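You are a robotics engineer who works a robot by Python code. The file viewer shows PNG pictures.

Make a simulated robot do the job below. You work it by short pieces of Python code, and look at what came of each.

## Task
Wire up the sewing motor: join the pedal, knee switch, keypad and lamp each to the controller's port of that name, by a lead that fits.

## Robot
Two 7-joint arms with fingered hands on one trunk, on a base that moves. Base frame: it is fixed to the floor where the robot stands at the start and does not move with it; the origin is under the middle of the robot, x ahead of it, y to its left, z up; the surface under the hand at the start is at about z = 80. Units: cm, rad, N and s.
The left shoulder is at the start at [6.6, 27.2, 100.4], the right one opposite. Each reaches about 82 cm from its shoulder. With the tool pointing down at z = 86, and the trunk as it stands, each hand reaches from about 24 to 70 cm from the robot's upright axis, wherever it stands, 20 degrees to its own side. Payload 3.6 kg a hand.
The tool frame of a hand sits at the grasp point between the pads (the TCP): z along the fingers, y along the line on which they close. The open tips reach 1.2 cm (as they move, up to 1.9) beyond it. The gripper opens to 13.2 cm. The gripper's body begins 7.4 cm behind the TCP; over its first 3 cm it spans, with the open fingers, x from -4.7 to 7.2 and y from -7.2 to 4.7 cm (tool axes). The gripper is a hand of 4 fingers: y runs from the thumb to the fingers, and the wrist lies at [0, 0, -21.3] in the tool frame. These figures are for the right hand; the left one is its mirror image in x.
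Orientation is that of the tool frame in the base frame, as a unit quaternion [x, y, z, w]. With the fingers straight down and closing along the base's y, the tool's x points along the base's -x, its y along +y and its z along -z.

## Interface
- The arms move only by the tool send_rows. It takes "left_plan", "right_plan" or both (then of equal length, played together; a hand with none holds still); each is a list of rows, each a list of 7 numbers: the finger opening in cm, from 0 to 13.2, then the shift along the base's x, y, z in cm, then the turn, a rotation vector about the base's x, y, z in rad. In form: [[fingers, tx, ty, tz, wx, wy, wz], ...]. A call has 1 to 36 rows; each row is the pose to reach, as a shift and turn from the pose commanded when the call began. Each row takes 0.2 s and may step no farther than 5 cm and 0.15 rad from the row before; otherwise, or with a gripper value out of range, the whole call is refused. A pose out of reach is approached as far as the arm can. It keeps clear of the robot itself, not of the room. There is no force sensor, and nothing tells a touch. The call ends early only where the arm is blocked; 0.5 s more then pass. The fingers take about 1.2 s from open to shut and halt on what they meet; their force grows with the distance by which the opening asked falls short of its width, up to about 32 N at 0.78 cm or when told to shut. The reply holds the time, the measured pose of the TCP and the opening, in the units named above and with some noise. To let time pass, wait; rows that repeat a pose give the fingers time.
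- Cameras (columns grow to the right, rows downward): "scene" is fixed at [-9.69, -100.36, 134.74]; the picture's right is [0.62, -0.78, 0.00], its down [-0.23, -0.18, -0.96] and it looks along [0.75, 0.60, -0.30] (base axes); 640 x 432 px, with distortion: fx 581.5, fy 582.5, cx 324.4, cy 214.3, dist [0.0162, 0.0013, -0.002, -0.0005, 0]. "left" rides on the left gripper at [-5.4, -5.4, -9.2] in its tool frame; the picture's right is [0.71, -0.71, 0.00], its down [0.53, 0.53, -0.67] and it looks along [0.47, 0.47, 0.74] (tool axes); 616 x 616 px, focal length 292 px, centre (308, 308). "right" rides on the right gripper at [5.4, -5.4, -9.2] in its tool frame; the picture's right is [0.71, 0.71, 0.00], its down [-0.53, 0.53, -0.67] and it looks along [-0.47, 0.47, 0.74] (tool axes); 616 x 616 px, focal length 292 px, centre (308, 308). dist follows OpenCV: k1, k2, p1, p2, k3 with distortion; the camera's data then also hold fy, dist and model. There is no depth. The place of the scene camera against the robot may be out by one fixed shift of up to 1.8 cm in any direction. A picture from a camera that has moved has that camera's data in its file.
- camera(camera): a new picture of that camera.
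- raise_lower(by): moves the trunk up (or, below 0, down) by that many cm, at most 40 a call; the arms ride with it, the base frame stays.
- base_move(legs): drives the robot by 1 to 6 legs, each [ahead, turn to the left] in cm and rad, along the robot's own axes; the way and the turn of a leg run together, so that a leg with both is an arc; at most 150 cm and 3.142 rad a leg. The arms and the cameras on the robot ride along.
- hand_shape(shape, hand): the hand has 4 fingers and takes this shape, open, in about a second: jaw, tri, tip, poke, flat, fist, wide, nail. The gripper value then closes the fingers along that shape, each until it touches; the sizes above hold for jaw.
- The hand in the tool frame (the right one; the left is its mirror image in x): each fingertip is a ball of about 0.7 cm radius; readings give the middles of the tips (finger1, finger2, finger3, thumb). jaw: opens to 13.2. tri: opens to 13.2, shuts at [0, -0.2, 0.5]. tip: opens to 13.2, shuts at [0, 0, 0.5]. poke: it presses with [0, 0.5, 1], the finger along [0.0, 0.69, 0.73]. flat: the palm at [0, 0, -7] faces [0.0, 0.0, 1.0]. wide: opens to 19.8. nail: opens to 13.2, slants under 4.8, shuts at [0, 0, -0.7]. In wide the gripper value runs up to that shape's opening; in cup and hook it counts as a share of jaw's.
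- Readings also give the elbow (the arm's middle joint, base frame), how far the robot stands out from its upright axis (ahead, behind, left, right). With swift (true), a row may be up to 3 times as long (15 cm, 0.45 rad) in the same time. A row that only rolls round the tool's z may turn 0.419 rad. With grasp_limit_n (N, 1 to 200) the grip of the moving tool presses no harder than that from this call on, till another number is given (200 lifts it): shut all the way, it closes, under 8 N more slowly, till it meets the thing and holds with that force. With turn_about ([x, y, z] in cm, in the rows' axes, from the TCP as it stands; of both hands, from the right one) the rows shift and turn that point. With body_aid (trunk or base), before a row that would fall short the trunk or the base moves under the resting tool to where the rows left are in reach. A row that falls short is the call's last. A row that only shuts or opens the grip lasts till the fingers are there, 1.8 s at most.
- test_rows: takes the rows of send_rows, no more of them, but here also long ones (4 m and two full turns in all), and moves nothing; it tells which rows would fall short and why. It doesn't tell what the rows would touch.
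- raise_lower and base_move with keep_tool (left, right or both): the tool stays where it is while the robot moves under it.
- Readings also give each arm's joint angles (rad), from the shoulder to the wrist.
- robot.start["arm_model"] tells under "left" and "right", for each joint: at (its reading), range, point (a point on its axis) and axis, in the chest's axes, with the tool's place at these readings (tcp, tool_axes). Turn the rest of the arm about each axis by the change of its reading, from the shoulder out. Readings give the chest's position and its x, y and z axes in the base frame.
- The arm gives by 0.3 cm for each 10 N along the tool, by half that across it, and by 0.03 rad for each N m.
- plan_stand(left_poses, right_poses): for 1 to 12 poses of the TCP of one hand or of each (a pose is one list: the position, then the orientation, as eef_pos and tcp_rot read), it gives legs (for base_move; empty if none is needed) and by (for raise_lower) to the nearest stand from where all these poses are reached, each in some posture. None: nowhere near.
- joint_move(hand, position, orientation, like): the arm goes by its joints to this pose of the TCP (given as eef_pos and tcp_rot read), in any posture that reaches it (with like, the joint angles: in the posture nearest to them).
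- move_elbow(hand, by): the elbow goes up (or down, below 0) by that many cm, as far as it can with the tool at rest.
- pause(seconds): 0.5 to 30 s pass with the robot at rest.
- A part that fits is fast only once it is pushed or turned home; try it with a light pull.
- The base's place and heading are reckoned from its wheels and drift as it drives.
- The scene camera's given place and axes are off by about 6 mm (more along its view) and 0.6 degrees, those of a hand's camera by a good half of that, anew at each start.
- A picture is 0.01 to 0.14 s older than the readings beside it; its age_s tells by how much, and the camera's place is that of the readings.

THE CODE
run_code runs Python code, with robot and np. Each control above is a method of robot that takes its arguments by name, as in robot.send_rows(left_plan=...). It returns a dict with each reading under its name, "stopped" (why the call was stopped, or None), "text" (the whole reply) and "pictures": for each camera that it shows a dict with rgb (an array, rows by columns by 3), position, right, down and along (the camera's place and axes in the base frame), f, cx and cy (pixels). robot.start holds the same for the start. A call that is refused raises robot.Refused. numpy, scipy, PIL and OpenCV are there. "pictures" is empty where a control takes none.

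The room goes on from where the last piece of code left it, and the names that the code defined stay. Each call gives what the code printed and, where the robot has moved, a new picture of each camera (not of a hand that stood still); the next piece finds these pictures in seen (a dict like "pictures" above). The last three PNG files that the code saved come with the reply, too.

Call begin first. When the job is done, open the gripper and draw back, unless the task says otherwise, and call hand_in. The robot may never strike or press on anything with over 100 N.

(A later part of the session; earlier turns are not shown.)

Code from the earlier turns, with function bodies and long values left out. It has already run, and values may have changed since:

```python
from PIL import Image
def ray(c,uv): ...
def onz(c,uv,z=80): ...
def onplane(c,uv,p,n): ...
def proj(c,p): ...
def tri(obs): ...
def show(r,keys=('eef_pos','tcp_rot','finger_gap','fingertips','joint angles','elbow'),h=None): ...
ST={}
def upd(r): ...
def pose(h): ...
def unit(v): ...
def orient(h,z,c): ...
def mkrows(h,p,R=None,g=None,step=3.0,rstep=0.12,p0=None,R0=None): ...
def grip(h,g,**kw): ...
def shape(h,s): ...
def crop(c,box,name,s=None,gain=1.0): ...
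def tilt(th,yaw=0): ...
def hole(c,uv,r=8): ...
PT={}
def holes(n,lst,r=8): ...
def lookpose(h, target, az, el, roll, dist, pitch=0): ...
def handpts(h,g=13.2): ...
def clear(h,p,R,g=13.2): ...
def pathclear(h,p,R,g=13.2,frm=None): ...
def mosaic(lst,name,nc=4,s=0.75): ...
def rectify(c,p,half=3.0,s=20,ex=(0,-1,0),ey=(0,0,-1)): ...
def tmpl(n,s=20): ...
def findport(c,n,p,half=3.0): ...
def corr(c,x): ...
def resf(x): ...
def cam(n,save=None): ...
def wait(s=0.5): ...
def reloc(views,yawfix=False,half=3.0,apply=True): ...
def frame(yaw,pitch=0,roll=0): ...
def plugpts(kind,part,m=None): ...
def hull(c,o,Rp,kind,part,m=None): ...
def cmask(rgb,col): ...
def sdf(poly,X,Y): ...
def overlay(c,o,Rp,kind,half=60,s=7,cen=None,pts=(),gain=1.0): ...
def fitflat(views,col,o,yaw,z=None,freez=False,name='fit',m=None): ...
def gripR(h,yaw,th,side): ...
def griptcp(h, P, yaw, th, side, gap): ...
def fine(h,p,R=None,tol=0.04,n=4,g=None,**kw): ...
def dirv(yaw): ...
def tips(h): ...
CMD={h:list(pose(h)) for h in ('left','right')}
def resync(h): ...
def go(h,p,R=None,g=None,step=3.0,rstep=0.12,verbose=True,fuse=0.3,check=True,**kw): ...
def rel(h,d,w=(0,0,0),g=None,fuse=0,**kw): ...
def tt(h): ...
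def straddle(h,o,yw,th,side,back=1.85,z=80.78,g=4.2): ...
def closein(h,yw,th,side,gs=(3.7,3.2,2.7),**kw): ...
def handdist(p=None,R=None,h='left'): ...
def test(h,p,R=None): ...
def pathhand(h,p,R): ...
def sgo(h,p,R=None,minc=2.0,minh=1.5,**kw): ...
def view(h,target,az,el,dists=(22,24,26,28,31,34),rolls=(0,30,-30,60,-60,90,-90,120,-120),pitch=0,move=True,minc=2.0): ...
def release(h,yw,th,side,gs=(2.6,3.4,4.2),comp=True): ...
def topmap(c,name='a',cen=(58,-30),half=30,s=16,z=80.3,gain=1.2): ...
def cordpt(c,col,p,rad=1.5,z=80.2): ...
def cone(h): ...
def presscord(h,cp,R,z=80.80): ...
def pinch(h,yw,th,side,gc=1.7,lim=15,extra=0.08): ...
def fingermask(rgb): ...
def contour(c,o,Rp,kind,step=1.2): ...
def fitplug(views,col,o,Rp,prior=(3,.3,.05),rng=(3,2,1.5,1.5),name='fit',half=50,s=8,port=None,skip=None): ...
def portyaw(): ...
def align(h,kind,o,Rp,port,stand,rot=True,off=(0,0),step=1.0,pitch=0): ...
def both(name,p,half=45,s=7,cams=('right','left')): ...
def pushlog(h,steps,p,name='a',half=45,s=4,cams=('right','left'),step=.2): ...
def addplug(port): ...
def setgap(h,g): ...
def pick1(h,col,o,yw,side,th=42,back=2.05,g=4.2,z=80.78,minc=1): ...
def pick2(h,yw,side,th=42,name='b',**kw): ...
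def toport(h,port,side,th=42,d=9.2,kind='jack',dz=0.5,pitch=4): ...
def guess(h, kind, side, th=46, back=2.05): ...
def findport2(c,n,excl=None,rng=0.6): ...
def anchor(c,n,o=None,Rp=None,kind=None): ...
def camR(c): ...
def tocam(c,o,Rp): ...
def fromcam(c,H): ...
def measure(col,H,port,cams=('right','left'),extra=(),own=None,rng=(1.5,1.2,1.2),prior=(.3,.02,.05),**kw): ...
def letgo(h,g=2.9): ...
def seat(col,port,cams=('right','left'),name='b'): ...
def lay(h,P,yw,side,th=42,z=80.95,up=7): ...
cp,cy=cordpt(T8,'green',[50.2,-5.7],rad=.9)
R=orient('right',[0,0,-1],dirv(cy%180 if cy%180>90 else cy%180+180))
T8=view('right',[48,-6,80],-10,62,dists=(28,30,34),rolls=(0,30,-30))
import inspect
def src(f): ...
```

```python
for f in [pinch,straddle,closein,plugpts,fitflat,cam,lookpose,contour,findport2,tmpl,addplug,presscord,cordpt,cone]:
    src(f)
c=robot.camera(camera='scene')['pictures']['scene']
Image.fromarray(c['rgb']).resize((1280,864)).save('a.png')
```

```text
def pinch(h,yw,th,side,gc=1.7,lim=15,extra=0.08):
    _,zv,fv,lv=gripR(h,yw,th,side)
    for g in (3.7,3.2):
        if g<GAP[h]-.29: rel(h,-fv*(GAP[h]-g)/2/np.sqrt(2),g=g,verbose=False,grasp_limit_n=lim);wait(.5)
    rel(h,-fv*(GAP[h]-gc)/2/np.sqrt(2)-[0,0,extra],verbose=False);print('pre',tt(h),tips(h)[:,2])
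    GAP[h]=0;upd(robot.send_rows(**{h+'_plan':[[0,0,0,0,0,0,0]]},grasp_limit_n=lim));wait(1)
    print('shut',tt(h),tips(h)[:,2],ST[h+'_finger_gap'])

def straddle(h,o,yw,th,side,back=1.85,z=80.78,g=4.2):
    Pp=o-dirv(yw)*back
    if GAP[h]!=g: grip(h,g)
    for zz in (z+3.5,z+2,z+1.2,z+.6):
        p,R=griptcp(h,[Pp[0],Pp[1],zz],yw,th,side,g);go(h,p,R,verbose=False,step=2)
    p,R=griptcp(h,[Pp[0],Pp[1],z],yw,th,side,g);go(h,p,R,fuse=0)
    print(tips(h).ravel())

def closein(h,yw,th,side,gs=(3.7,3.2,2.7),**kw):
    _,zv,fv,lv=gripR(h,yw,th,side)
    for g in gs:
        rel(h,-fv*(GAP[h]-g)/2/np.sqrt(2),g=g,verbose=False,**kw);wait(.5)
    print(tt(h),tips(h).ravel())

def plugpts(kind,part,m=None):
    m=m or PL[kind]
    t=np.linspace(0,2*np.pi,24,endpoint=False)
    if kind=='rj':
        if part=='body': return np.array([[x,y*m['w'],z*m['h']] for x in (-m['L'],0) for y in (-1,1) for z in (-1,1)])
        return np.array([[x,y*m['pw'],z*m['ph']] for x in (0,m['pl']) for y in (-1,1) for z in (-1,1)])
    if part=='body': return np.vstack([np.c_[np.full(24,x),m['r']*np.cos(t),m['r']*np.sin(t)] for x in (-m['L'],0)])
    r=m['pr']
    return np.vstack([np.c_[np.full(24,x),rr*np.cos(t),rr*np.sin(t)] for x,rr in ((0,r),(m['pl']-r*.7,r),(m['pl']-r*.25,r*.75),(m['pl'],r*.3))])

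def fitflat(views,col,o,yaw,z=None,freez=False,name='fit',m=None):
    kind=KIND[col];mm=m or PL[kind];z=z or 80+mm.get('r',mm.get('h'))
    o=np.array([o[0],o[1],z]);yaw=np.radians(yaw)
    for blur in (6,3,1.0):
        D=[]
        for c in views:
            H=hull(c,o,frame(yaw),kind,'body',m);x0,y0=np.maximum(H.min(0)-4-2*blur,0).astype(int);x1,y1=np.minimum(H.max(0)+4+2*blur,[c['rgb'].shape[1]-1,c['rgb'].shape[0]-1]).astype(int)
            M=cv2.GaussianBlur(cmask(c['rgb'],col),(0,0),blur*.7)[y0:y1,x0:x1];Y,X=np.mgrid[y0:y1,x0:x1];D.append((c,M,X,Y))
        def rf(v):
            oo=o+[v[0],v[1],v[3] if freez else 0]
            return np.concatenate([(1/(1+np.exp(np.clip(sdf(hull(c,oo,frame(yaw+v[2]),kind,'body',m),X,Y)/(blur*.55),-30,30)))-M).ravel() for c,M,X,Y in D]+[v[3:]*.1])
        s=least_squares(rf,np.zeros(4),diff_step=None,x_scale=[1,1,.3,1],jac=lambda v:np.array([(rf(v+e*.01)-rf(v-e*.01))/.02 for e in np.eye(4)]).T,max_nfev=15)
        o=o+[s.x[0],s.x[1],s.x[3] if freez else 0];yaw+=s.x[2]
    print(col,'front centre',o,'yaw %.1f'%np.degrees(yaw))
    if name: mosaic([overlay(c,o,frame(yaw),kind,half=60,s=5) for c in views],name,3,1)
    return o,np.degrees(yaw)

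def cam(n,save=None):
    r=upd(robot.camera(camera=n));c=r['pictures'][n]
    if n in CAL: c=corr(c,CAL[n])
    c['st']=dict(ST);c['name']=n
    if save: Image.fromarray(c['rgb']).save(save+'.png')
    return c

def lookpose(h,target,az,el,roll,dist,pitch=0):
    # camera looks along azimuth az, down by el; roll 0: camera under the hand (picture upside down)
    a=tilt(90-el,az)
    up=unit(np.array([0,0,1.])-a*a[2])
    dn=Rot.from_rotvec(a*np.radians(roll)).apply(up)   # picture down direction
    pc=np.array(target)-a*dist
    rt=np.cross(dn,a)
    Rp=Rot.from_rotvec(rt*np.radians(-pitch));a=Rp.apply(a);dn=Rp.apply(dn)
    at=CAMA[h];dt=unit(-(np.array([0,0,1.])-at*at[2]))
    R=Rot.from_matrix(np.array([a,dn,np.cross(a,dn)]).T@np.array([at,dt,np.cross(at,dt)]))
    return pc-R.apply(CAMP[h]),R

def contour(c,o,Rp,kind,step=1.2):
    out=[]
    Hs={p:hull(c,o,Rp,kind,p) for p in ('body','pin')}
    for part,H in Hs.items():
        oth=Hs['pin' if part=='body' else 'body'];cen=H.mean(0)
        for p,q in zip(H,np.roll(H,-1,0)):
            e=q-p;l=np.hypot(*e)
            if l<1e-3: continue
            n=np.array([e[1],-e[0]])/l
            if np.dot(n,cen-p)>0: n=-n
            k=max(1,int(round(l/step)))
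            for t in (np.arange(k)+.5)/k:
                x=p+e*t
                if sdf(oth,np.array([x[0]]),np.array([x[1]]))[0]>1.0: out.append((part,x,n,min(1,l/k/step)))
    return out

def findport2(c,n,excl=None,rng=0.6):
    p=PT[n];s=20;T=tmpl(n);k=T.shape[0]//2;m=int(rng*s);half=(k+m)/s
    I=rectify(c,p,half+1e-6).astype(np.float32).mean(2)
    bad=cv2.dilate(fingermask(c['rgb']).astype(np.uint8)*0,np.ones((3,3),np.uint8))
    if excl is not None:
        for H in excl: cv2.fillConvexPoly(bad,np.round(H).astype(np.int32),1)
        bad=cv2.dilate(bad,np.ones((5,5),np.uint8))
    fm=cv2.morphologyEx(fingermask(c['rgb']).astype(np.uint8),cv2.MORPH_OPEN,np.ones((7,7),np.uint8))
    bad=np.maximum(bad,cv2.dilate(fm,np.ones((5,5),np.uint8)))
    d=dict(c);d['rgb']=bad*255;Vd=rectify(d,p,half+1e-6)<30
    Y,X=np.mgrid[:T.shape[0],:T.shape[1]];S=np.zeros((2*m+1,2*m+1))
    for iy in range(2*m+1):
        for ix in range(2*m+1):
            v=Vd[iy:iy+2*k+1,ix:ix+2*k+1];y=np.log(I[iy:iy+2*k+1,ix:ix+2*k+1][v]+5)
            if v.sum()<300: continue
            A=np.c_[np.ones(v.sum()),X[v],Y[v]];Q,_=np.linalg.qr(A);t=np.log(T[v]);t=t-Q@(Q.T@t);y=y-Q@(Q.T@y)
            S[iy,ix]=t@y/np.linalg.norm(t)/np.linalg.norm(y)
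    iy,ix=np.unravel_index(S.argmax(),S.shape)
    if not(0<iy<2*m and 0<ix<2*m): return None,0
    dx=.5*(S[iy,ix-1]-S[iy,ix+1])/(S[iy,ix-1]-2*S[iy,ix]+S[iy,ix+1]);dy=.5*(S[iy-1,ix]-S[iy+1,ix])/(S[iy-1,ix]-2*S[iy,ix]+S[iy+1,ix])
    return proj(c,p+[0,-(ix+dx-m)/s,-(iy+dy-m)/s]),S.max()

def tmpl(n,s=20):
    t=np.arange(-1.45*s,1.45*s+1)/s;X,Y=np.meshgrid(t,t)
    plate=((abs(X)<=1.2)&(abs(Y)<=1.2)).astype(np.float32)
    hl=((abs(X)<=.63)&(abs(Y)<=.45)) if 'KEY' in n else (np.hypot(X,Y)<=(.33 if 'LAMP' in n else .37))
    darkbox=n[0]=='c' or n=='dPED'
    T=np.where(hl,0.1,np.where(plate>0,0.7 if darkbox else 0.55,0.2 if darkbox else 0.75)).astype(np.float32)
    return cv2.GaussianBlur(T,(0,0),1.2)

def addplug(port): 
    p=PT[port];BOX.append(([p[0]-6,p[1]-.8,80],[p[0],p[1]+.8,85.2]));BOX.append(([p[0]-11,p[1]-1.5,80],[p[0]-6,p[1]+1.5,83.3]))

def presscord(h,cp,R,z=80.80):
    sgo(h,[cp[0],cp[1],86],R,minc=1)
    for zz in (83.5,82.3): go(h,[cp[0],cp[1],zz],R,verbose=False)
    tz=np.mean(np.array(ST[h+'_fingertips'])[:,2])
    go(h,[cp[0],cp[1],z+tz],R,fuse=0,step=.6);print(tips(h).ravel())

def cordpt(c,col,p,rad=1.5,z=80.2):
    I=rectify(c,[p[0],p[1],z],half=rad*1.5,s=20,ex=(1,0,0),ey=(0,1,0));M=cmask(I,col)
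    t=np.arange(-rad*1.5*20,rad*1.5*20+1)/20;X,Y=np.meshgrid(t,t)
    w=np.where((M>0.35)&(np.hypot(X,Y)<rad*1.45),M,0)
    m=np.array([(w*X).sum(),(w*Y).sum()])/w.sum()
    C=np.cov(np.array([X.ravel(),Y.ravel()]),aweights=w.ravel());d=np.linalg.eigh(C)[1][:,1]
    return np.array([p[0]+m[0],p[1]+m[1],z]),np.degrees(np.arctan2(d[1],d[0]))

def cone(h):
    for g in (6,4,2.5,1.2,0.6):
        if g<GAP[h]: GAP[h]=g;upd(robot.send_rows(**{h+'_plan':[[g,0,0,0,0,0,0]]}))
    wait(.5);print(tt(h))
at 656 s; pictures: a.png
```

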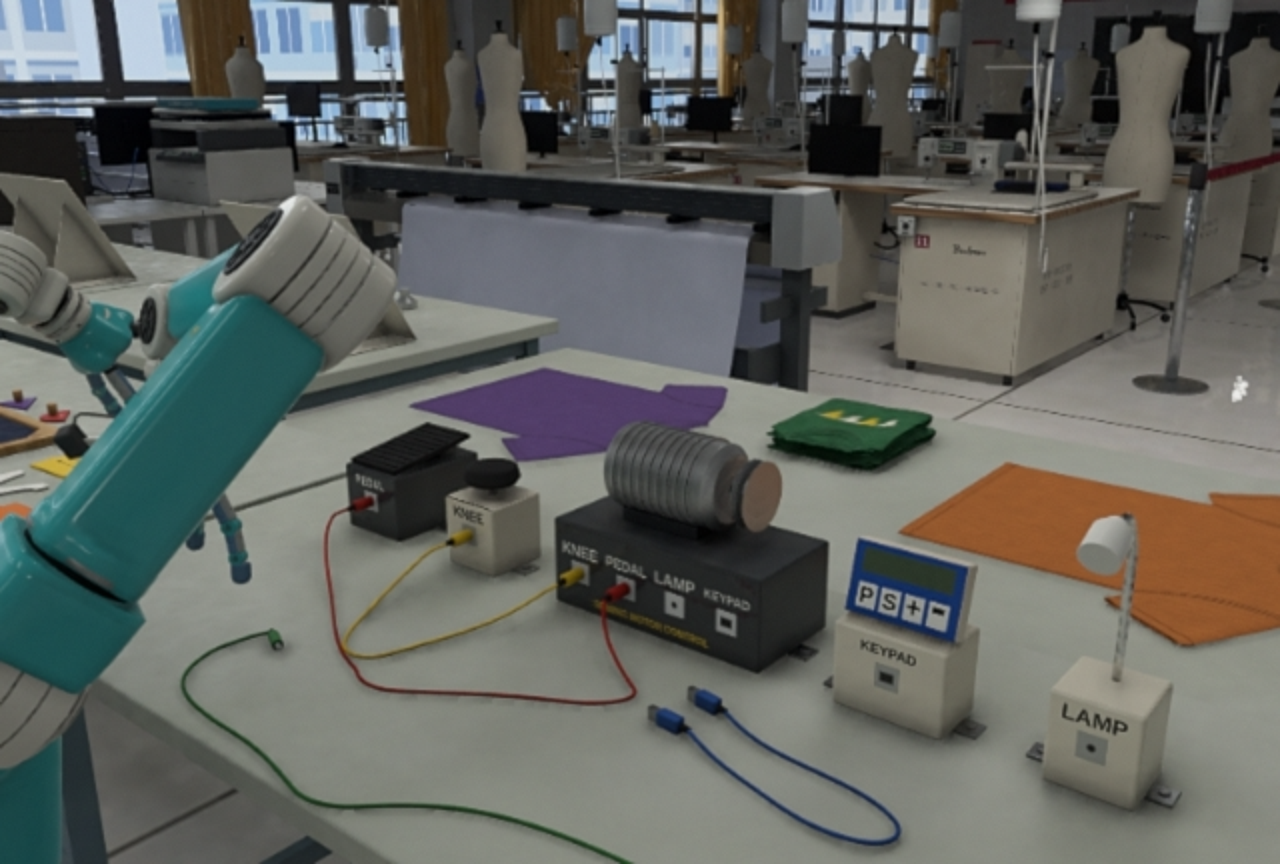

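```python
def ok(h,p,R):
    t=test(h,p,R);return t.split('\n')[0][:60]+' | '+' '.join(t.split('\n')[1:])[:120]
for by in (-22,-35,-45):
    print('base y',by)
    for h,side,P,yw in [('right','R',[63.6,-45.8,80.8],85),('right','R',[68.5,-46.5,80.8],85),('right','L',[63.6,-45.8,80.8],85),('right','R',[73,-42.2,84.5],0),('right','R',[73,-59.6,84.5],0),('right','R',[73,-77.6,84.5],0),('right','R',[73,-35.8,84.5],0),('left','L',[73,-35.8,84.5],0)]:
        p,R=griptcp(h,np.array(P)-[0,by,0],yw,42,side,1.6)
        print(h,side,P,yw,ok(h,p,R))
```

```text
base y -22
right R [63.6, -45.8, 80.8] 85 every row is in reach | right fingertips at the last pose, as now bent (base frame): [[68.5, -27.3, 77.9], [58.2, -26.4, 77.9], [58.9, -18.7, 84
right R [68.5, -46.5, 80.8] 85 every row is in reach | right fingertips at the last pose, as now bent (base frame): [[73.4, -28.0, 77.9], [63.1, -27.1, 77.9], [63.8, -19.4, 84
right L [63.6, -45.8, 80.8] 85 every row is in reach | right fingertips at the last pose, as now bent (base frame): [[58.9, -18.7, 84.8], [69.2, -19.6, 84.8], [68.5, -27.3, 77
right R [73, -42.2, 84.5] 0 every row is in reach | right fingertips at the last pose, as now bent (base frame): [[70.0, -25.3, 81.6], [70.0, -15.0, 81.6], [77.6, -15.0, 88
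right R [73, -59.6, 84.5] 0 every row is in reach | right fingertips at the last pose, as now bent (base frame): [[70.0, -42.7, 81.6], [70.0, -32.4, 81.6], [77.6, -32.4, 88
right R [73, -77.6, 84.5] 0 every row is in reach | right fingertips at the last pose, as now bent (base frame): [[70.0, -60.7, 81.6], [70.0, -50.4, 81.6], [77.6, -50.4, 88
right R [73, -35.8, 84.5] 0 every row is in reach | right fingertips at the last pose, as now bent (base frame): [[70.0, -18.9, 81.6], [70.0, -8.6, 81.6], [77.6, -8.6, 88.5
left L [73, -35.8, 84.5] 0 left hand would fall short: row 6 (row 6: the arm would meet | left fingertips at the last pose, as now bent (base frame): [[69.9, -8.6, 81.8], [69.9, -19.0, 81.8], [77.6, -18.9, 88.7
base y -35
right R [63.6, -45.8, 80.8] 85 every row is in reach | right fingertips at the last pose, as now bent (base frame): [[68.5, -14.3, 77.9], [58.2, -13.4, 77.9], [58.9, -5.7, 84.
right R [68.5, -46.5, 80.8] 85 every row is in reach | right fingertips at the last pose, as now bent (base frame): [[73.4, -15.0, 77.9], [63.1, -14.1, 77.9], [63.8, -6.4, 84.
right L [63.6, -45.8, 80.8] 85 every row is in reach | right fingertips at the last pose, as now bent (base frame): [[58.9, -5.7, 84.8], [69.2, -6.6, 84.8], [68.5, -14.3, 77.9
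right R [73, -42.2, 84.5] 0 every row is in reach | right fingertips at the last pose, as now bent (base frame): [[70.0, -12.3, 81.6], [70.0, -2.0, 81.6], [77.6, -2.0, 88.5
right R [73, -59.6, 84.5] 0 every row is in reach | right fingertips at the last pose, as now bent (base frame): [[70.0, -29.7, 81.6], [70.0, -19.4, 81.6], [77.6, -19.4, 88
right R [73, -77.6, 84.5] 0 every row is in reach | right fingertips at the last pose, as now bent (base frame): [[70.0, -47.7, 81.6], [70.0, -37.4, 81.6], [77.6, -37.4, 88
right R [73, -35.8, 84.5] 0 every row is in reach | right fingertips at the last pose, as now bent (base frame): [[70.0, -5.9, 81.6], [70.0, 4.4, 81.6], [77.6, 4.4, 88.5], 
left L [73, -35.8, 84.5] 0 every row is in reach | left fingertips at the last pose, as now bent (base frame): [[69.9, 4.4, 81.8], [69.9, -6.0, 81.8], [77.6, -5.9, 88.7], 
base y -45
right R [63.6, -45.8, 80.8] 85 every row is in reach | right fingertips at the last pose, as now bent (base frame): [[68.5, -4.3, 77.9], [58.2, -3.4, 77.9], [58.9, 4.3, 84.8],
right R [68.5, -46.5, 80.8] 85 every row is in reach | right fingertips at the last pose, as now bent (base frame): [[73.4, -5.0, 77.9], [63.1, -4.1, 77.9], [63.8, 3.6, 84.8],
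right L [63.6, -45.8, 80.8] 85 every row is in reach | right fingertips at the last pose, as now bent (base frame): [[58.9, 4.3, 84.8], [69.2, 3.4, 84.8], [68.5, -4.3, 77.9], 
right R [73, -42.2, 84.5] 0 every row is in reach | right fingertips at the last pose, as now bent (base frame): [[70.0, -2.3, 81.6], [70.0, 8.0, 81.6], [77.6, 8.0, 88.5], 
right R [73, -59.6, 84.5] 0 every row is in reach | right fingertips at the last pose, as now bent (base frame): [[70.0, -19.7, 81.6], [70.0, -9.4, 81.6], [77.6, -9.4, 88.5
right R [73, -77.6, 84.5] 0 every row is in reach | right fingertips at the last pose, as now bent (base frame): [[70.0, -37.7, 81.6], [70.0, -27.4, 81.6], [77.6, -27.4, 88
right R [73, -35.8, 84.5] 0 every row is in reach | right fingertips at the last pose, as now bent (base frame): [[70.0, 4.1, 81.6], [70.0, 14.4, 81.6], [77.6, 14.4, 88.5],
left L [73, -35.8, 84.5] 0 every row is in reach | left fingertips at the last pose, as now bent (base frame): [[69.9, 14.4, 81.8], [69.9, 4.0, 81.8], [77.6, 4.1, 88.7], [
at 656 s; pictures: scene
```

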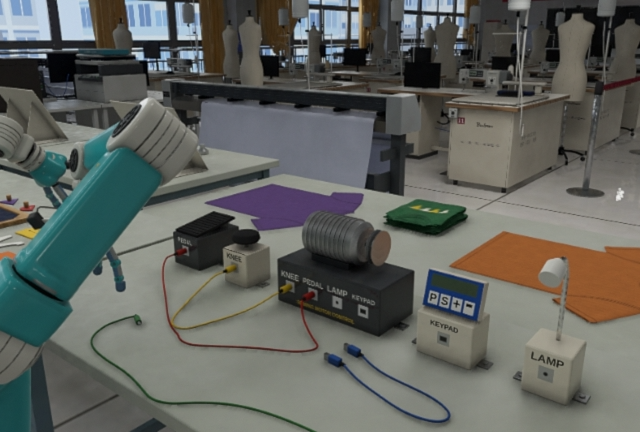

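```python
Rr=orient('right',tilt(30,0),[0,-1,0]);Rl=orient('left',tilt(30,0),[0,1,0])
print(CMD['right'][1].as_matrix().round(2),Rr.as_matrix().round(2))
rel('right',[0,0,10])
for h,p in (('right',[44,-26,105]),('left',[46,26,105])):
    R=CMD[h][1]
    print(sgo(h,p,R))
c=cam('right','a');d=cam('left','b')
print(c['along'],d['along'])
```

```text
[[-0.56  0.8  -0.23]
 [ 0.81  0.58  0.04]
 [ 0.17 -0.17 -0.97]] [[-0.61 -0.61  0.5 ]
 [-0.71  0.71  0.  ]
 [-0.35 -0.35 -0.87]]
right at [ 40.43  -4.47 103.88] err [ 0.22  0.23 -0.07] rot err 0.002 gap 13.08 j [ 2.49  0.83 -1.56  1.72  2.63 -1.56  0.73]
right at [ 44.01 -25.93 104.77] err [ 0.01  0.07 -0.23] rot err 0.002 gap 13.08 j [ 2.36  1.38 -1.58  1.84  2.47 -1.87  0.41]
True
left at [ 45.93  26.01 105.09] err [-0.07  0.01  0.09] rot err 0.005 gap 13.09 j [ 2.    1.64 -0.83  2.51 -1.4   1.61  2.15]
True
[ 0.47 -0.07 -0.88] [ 0.52 -0.69 -0.51]
at 662 s; pictures: scene, right, left, a.png, b.png
```

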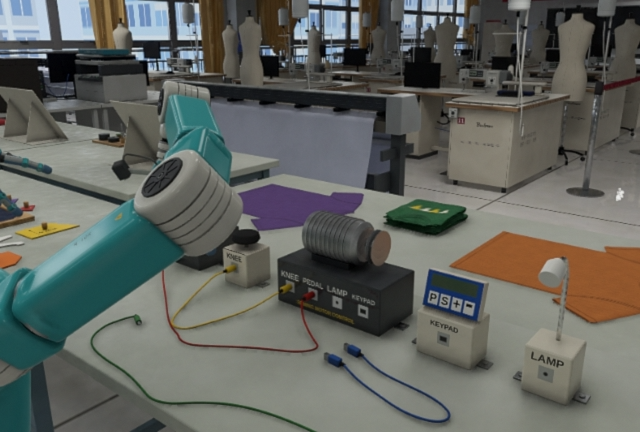

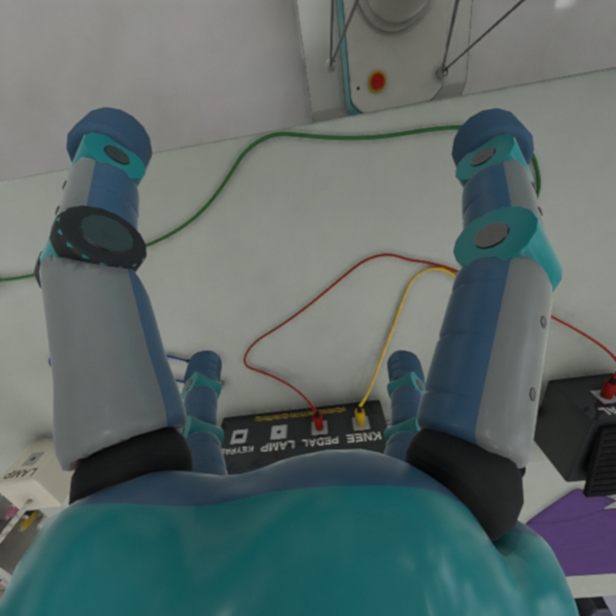

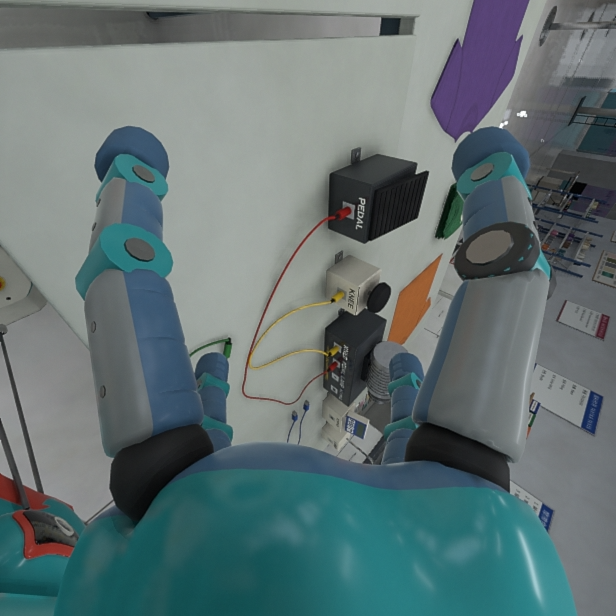

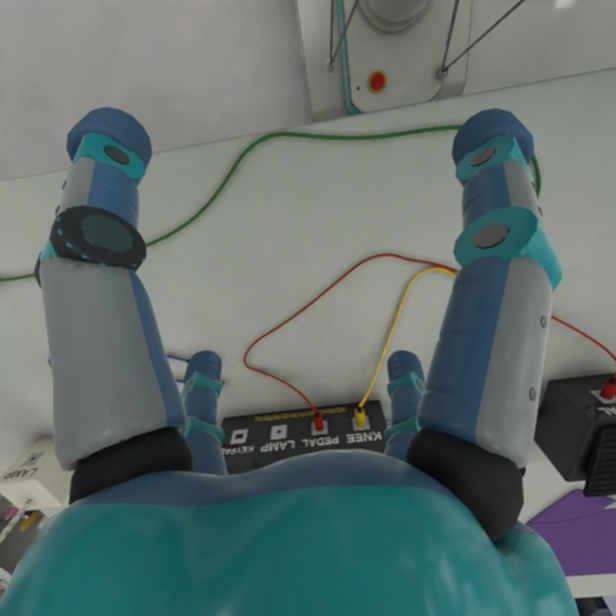

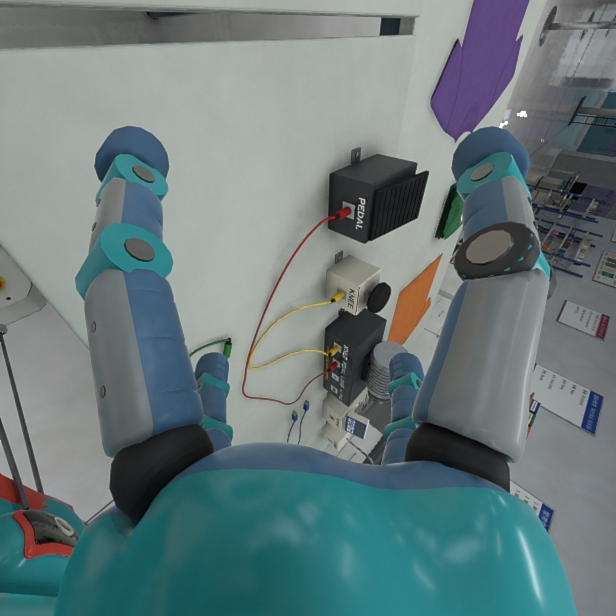

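```python
print(ST['text'][:1500])
r=upd(robot.base_move(legs=[[-12,0],[0,-np.pi/2]]));print(r['text'][:1500]);resync('left');resync('right')
```

```text
taken
time: 667.6
left_eef_pos: [30.0, -36.53, 105.19]
left_tcp_rot: [-0.332, 0.855, -0.364, -0.162]
left_finger_gap: 13.09
left_shape: jaw
left_fingertips: [[-7.21, 0.04, 0.54], [0.0, 7.27, 0.5], [7.35, -0.05, 0.47], [0.01, -7.25, 0.5]]
left_joint angles: [2.002, 1.63, -0.829, 2.505, -1.405, 1.607, 2.161]
left_elbow: [58.27, -17.49, 112.63]
right_eef_pos: [-21.82, -34.05, 104.85]
right_tcp_rot: [0.947, 0.296, 0.055, -0.108]
right_finger_gap: 13.08
right_shape: jaw
right_fingertips: [[7.23, 0.03, 0.51], [-0.03, 7.36, 0.59], [-7.28, -0.02, 0.57], [0.05, -7.36, 0.52]]
right_joint angles: [2.367, 1.377, -1.578, 1.831, 2.473, -1.881, 0.417]
right_elbow: [-44.34, -21.13, 117.82]
trunk travel left (down, up): [-24.8, 42.7]
robot x, y, heading: [4.13, 0.27, -1.578]
stands out: [44.8, 25.3, 60.4, 55.8]
chest position: [4.49, -3.11, 97.11]
chest axes: [[-0.0085, -0.9902, -0.1395], [1.0, -0.0086, 0.0001], [-0.0013, -0.1395, 0.9902]]
at 668 s; pictures: scene, right, left
```

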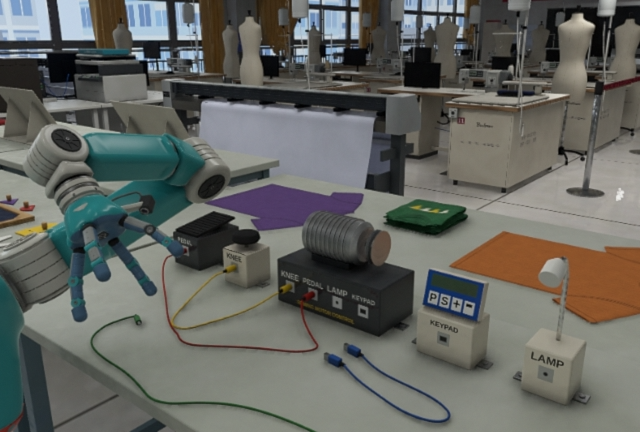

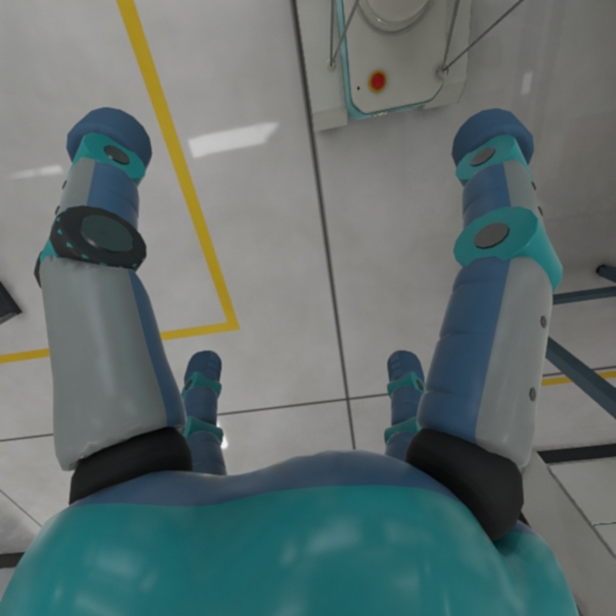

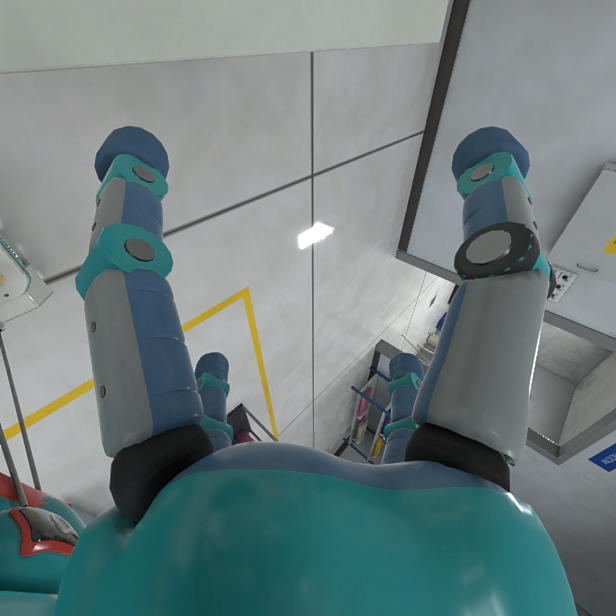

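```python
print(r['stopped']);print(r['text'][-600:]);print([k for k in r])
print(robot.start['text'][:3000])
```

```text
None
112.63]
right_eef_pos: [-21.82, -34.05, 104.85]
right_tcp_rot: [0.947, 0.296, 0.055, -0.108]
right_finger_gap: 13.08
right_shape: jaw
right_fingertips: [[7.23, 0.03, 0.51], [-0.03, 7.36, 0.59], [-7.28, -0.02, 0.57], [0.05, -7.36, 0.52]]
right_joint angles: [2.367, 1.377, -1.578, 1.831, 2.473, -1.881, 0.417]
right_elbow: [-44.34, -21.13, 117.82]
trunk travel left (down, up): [-24.8, 42.7]
robot x, y, heading: [4.13, 0.27, -1.578]
stands out: [44.8, 25.3, 60.4, 55.8]
chest position: [4.49, -3.11, 97.11]
chest axes: [[-0.0085, -0.9902, -0.1395], [1.0, -0.0086, 0.0001], [-0.0013, -0.1395, 0.9902]]
['stopped', 'text', 'time', 'left_eef_pos', 'left_tcp_rot', 'left_finger_gap', 'left_shape', 'left_fingertips', 'left_joint angles', 'left_elbow', 'right_eef_pos', 'right_tcp_rot', 'right_finger_gap', 'right_shape', 'right_fingertips', 'right_joint angles', 'right_elbow', 'trunk travel left (down, up)', 'robot x, y, heading', 'stands out', 'chest position', 'chest axes', 'pictures']
time: 0.0
left_eef_pos: [48.53, 7.84, 114.49]
left_tcp_rot: [0.0, 1.0, 0.0, -0.001]
left_finger_gap: 13.18
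left_shape: jaw
left_fingertips: [[-7.36, 0.08, 0.53], [0.02, 7.29, 0.54], [7.29, -0.06, 0.49], [-0.06, -7.3, 0.55]]
left_joint angles: [2.471, 0.541, -1.607, 0.728, -0.867, 2.011, -0.773]
left_elbow: [29.48, 24.33, 122.1]
right_eef_pos: [35.39, -22.37, 114.55]
right_tcp_rot: [0.001, 1.0, 0.0, 0.0]
right_finger_gap: 13.19
right_shape: jaw
right_fingertips: [[7.2, -0.03, 0.55], [0.0, 7.25, 0.52], [-7.21, 0.01, 0.53], [0.0, -7.34, 0.49]]
right_joint angles: [2.496, 1.213, -1.428, 1.602, 2.384, -2.011, -0.468]
right_elbow: [22.17, -44.17, 121.96]
trunk travel left (down, up): [-25.0, 42.6]
robot x, y, heading: [0.06, 0.25, -0.001]
stands out: [56.5, 25.0, 33.5, 50.8]
chest position: [3.03, -0.04, 97.25]
chest axes: [[0.9904, 0.0, -0.138], [0.0, 1.0, 0.0], [0.138, 0.0, 0.9904]]
at 668 s; pictures: none, as the robot has not moved
```

```python
r=upd(robot.base_move(legs=[[44,-0.1]]));print(r['stopped'],r['robot x, y, heading'])
hd=r['robot x, y, heading'][2]
r=upd(robot.base_move(legs=[[0,-hd]]));print(r['stopped'],r['robot x, y, heading'])
resync('left');resync('right')
```

```text
None [1.99, -45.36, -1.68]
None [2.09, -52.27, 0.075]
at 676 s; pictures: scene, right, left
```

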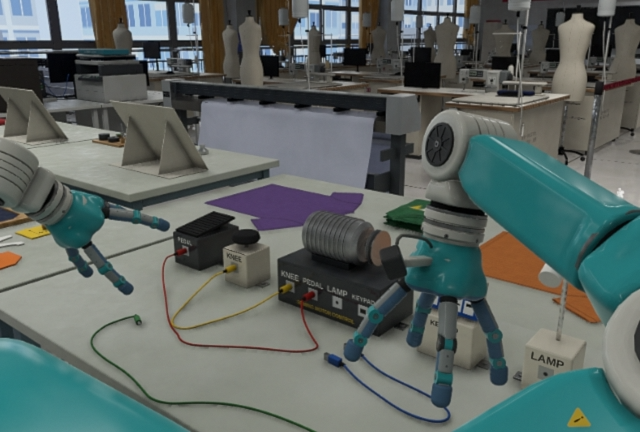

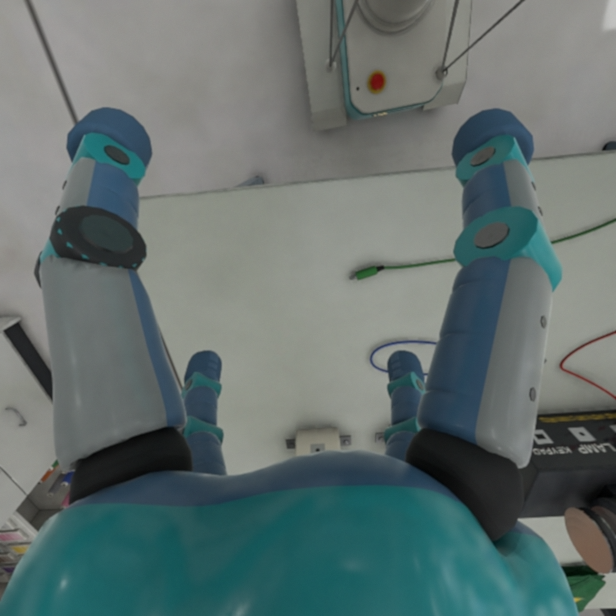

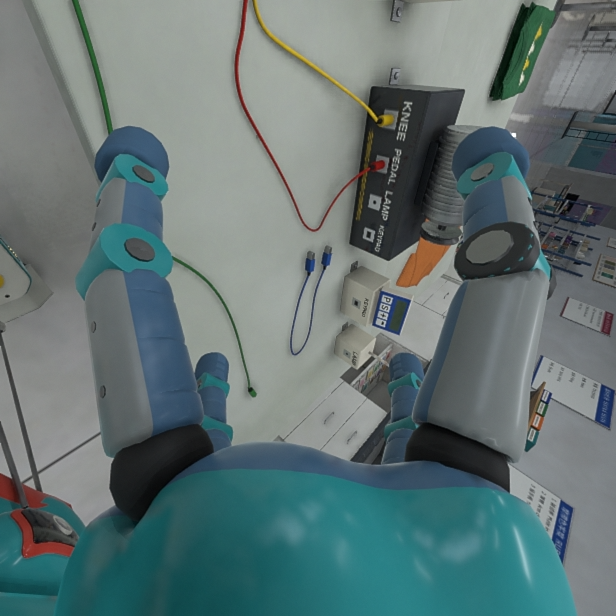

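```python
r=upd(robot.base_move(legs=[[7,-0.05]]));print(r['stopped'],r['robot x, y, heading'],r['stands out'])
resync('left');resync('right')
A=cam('left')
Image.fromarray(overlay(A,PT['cLAMP'],None,None,half=150,s=3,cen=(370,230),pts=list(PT.values()))).save('a.png')
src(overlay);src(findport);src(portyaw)
```

```text
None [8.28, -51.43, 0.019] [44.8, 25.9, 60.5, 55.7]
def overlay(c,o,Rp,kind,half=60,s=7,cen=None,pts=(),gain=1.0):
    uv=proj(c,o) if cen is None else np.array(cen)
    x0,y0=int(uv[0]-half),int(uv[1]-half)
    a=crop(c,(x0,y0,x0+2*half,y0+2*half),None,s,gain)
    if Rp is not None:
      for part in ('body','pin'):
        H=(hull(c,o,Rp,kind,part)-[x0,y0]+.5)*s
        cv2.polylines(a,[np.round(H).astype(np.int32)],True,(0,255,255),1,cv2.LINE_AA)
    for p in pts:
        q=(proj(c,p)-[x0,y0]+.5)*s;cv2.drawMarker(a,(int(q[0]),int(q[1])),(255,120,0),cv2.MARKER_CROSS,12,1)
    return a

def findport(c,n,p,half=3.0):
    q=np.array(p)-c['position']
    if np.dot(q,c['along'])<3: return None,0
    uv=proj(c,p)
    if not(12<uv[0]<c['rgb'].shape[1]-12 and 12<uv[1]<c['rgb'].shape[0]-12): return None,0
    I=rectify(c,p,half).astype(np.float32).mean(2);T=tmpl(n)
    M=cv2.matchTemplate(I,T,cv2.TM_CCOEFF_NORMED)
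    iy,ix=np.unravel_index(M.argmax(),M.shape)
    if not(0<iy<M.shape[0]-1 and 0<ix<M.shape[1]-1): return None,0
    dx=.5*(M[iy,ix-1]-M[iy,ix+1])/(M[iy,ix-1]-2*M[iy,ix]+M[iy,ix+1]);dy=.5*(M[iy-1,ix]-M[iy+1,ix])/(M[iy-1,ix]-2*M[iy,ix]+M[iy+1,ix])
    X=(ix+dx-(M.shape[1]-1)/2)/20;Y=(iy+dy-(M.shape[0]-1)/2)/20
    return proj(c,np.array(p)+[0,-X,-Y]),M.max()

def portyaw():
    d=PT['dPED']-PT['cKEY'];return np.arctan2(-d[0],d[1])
at 677 s; pictures: scene, right, left, a.png
```

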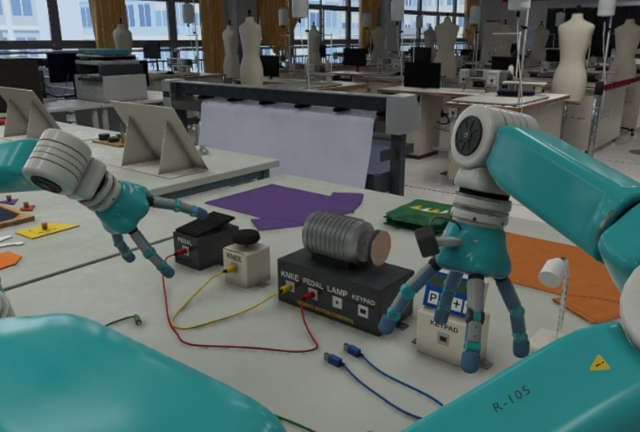

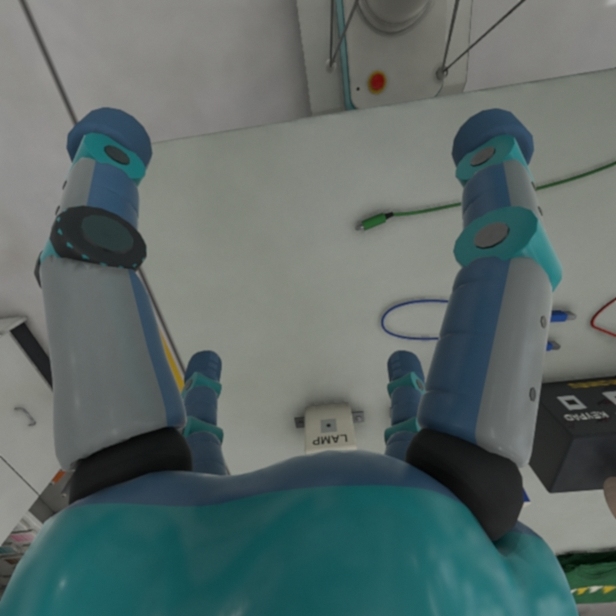

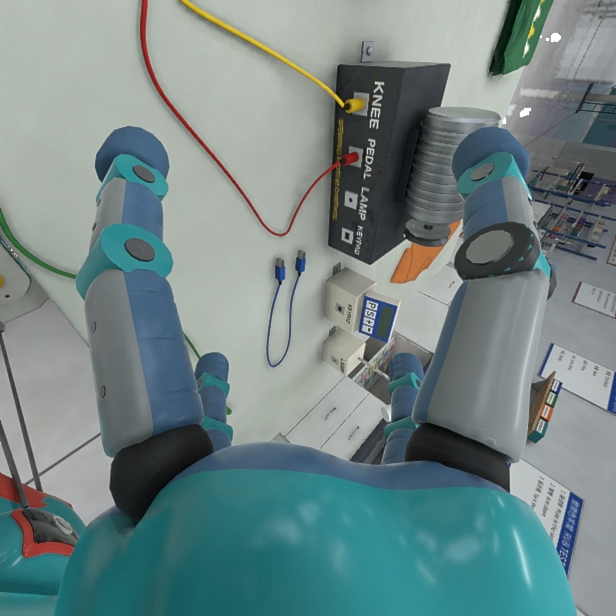

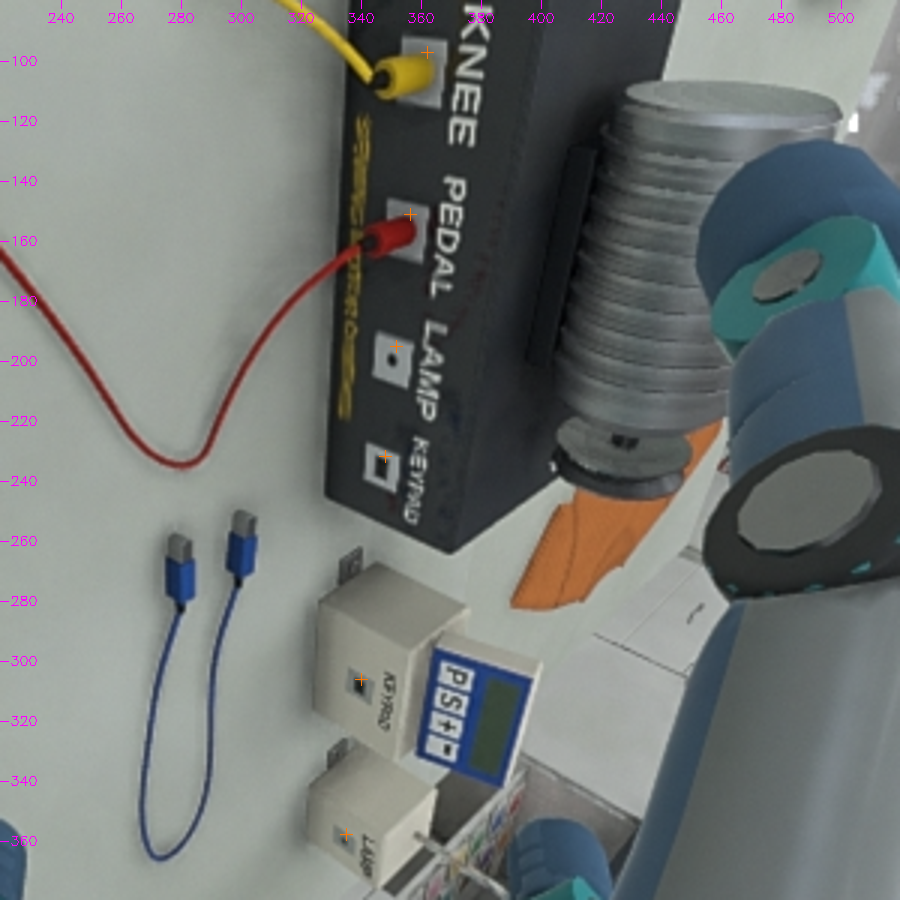

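```python
V=[]
V.append(view('left',[76,-40,84.5],-35,28,dists=(28,31,34,37)))
V.append(view('right',[76,-68,84.5],15,28,dists=(28,31,34,37)))
V.append(view('right',[76,-52,84.5],40,28,dists=(31,34,37,40)))
V.append(view('left',[76,-60,84.5],-40,28,dists=(34,37,40,44)))
V=[v for v in V if v is not None]
mosaic([v['rgb'] for v in V],'a',2,1)
for v in V:
    print(v['name'],v['position'],[(n,np.round(findport(v,n,PT[n])[1],2)) for n in ('cLAMP','cKEY','dKEY','dLAMP')])
```

```text
view 28 0 [ 64.23 -31.76  91.66]
view 28 0 [ 62.12 -71.72  91.66]
view 31 0 [ 62.96 -62.94  93.07]
view 34 30 [ 61.09 -47.21  94.53]
left [ 55.37 -25.65  97.74] [('cLAMP', np.float32(0.98)), ('cKEY', np.float32(0.98)), ('dKEY', np.int64(0)), ('dLAMP', np.float32(0.3))]
right [ 52.25 -74.4   97.63] [('cLAMP', np.float32(0.92)), ('cKEY', np.int64(0)), ('dKEY', np.float32(0.98)), ('dLAMP', np.float32(0.98))]
right [ 55.16 -69.62  99.16] [('cLAMP', np.float32(0.94)), ('cKEY', np.float32(0.95)), ('dKEY', np.float32(0.99)), ('dLAMP', np.int64(0))]
left [ 52.56 -40.48 100.54] [('cLAMP', np.float32(0.98)), ('cKEY', np.float32(0.98)), ('dKEY', np.float32(0.98)), ('dLAMP', np.float32(0.96))]
at 686 s; pictures: scene, right, left, a.png
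```

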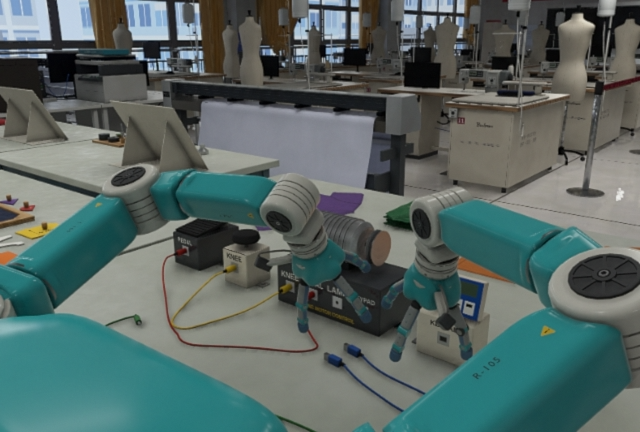

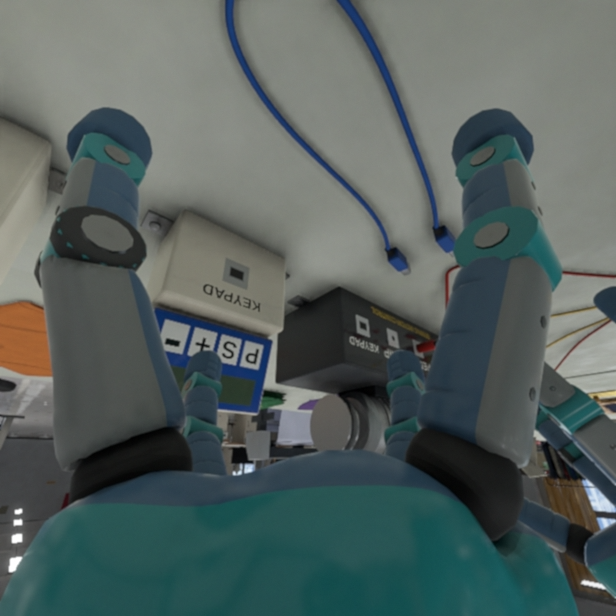

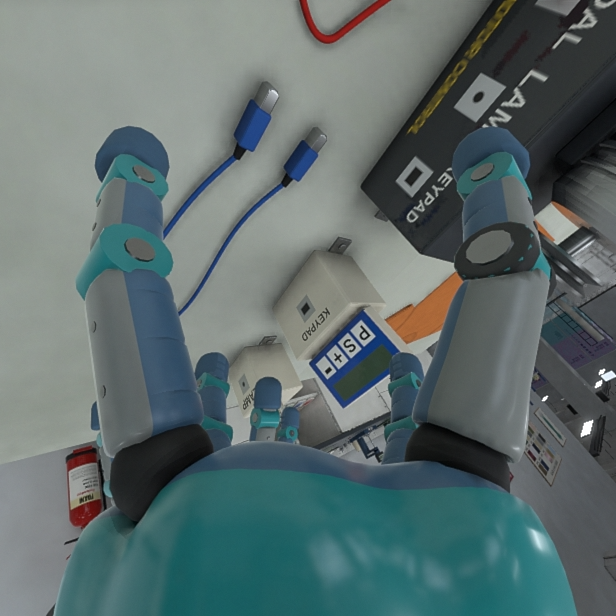

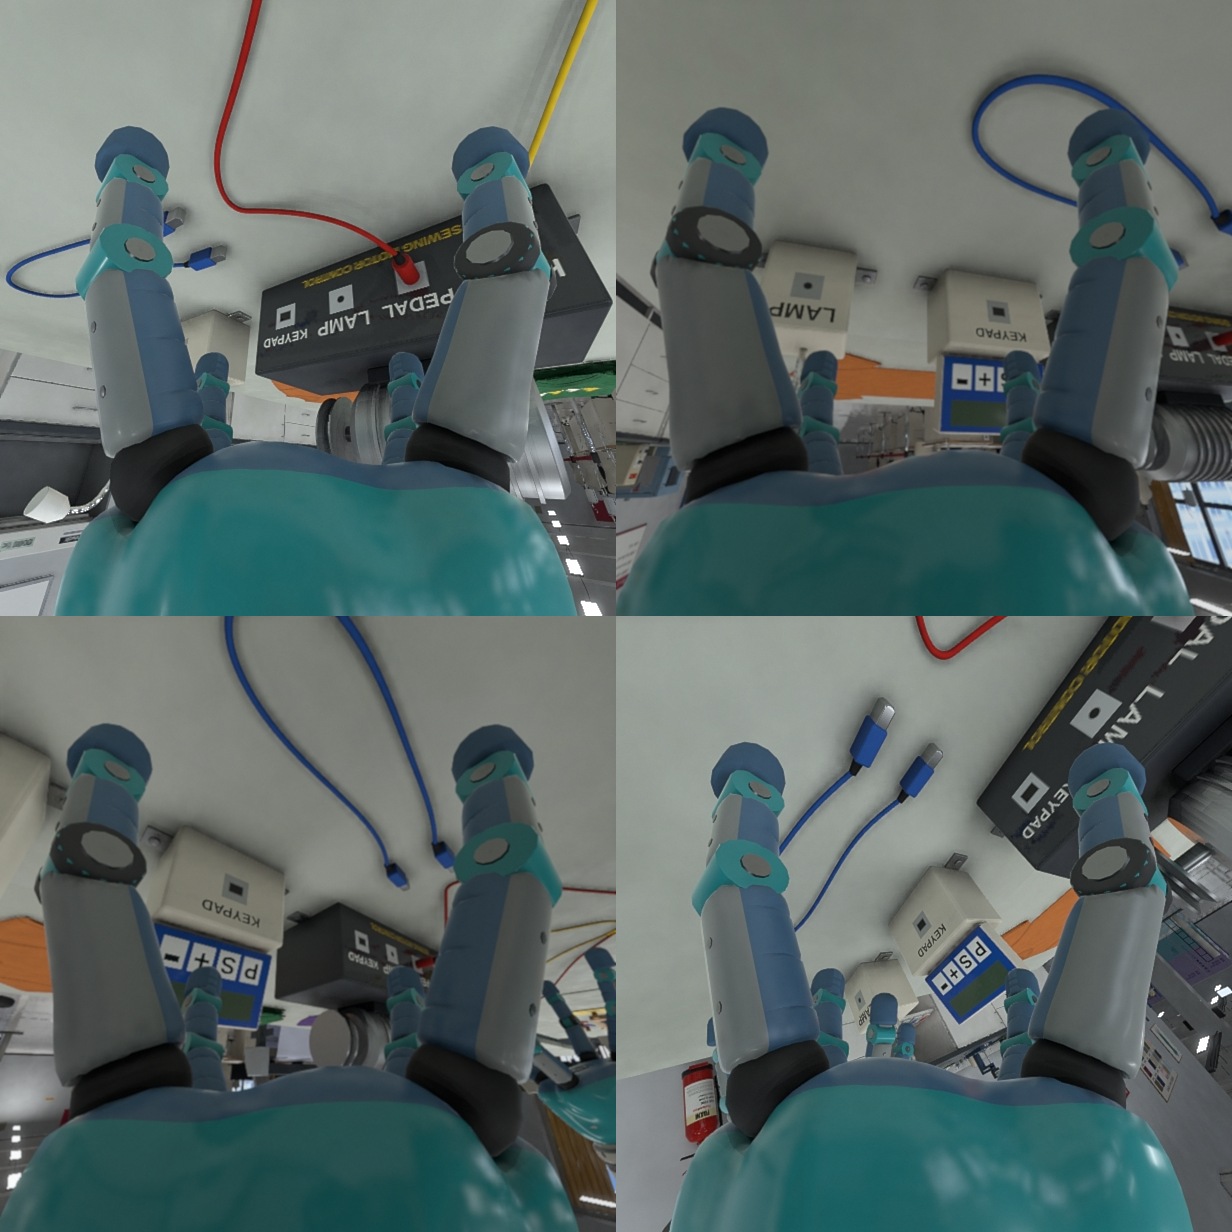

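```python
PTold={k:v.copy() for k,v in PT.items()}
for n in ('cLAMP','cKEY','dKEY','dLAMP'):
    ob=[(v,findport(v,n,PT[n])[0]) for v in V if findport(v,n,PT[n])[1]>.9]
    print(n,len(ob),tri(ob),PT[n])
dl=PT.pop('dLAMP')
x=reloc(V)
PT['dLAMP']=dl
print(PT,np.degrees(portyaw()))
T=V[3]
Image.fromarray(crop(T,(210,60,350,200),None,7)).save('a.png')
o1,y1=fitflat([T,V[0],V[2]],'blue',[63.8,-44.2],85,name='b')
o2,y2=fitflat([T,V[0],V[2]],'blue',[68.7,-45],85,name='c')
```

```text
cLAMP 4 (array([ 76.06, -36.45,  84.47]), [array([ 0.28, -0.34]), array([-0.46,  0.21]), array([0.47, 0.1 ]), array([-0.58,  0.66])]) [ 76.42 -35.82  84.52]
cKEY 3 (array([ 76.01, -42.87,  84.42]), [array([ 0.3 , -0.04]), array([ 0.19, -0.06]), array([-0.24,  0.47])]) [ 76.34 -42.22  84.5 ]
dKEY 3 (array([ 75.76, -60.33,  84.37]), [array([-0.16,  0.09]), array([ 0.35, -0.42]), array([0.23, 0.19])]) [ 75.9  -59.6   84.52]
dLAMP 2 (array([ 75.55, -78.49,  84.27]), [array([ 0.11, -0.51]), array([0.2 , 0.21])]) [ 75.81 -77.59  84.4 ]
reloc ['cKEY', 'cLAMP', 'cLAMP', 'dKEY', 'cKEY', 'cLAMP', 'dKEY', 'cKEY', 'cLAMP', 'dKEY'] [-0.3  -0.64 -0.08] yaw deg 0.44 rms 0.56
{'cKEY': array([ 76.01, -42.87,  84.43]), 'cLAMP': array([ 76.05, -36.47,  84.44]), 'cPED': array([ 76.12, -30.07,  84.45]), 'cKNEE': array([ 76.24, -23.65,  84.42]), 'dPED': array([76.46, 11.83, 84.55]), 'dKNEE': array([76.36, -6.11, 84.44]), 'dKEY': array([ 75.71, -60.24,  84.44]), 'dLAMP': array([ 75.81, -77.59,  84.4 ])} -0.46815443413399277
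blue front centre [ 63.39 -44.57  80.65] yaw 77.4
blue front centre [ 68.34 -45.42  80.65] yaw 69.8
at 686 s; pictures: a.png, b.png, c.png
```

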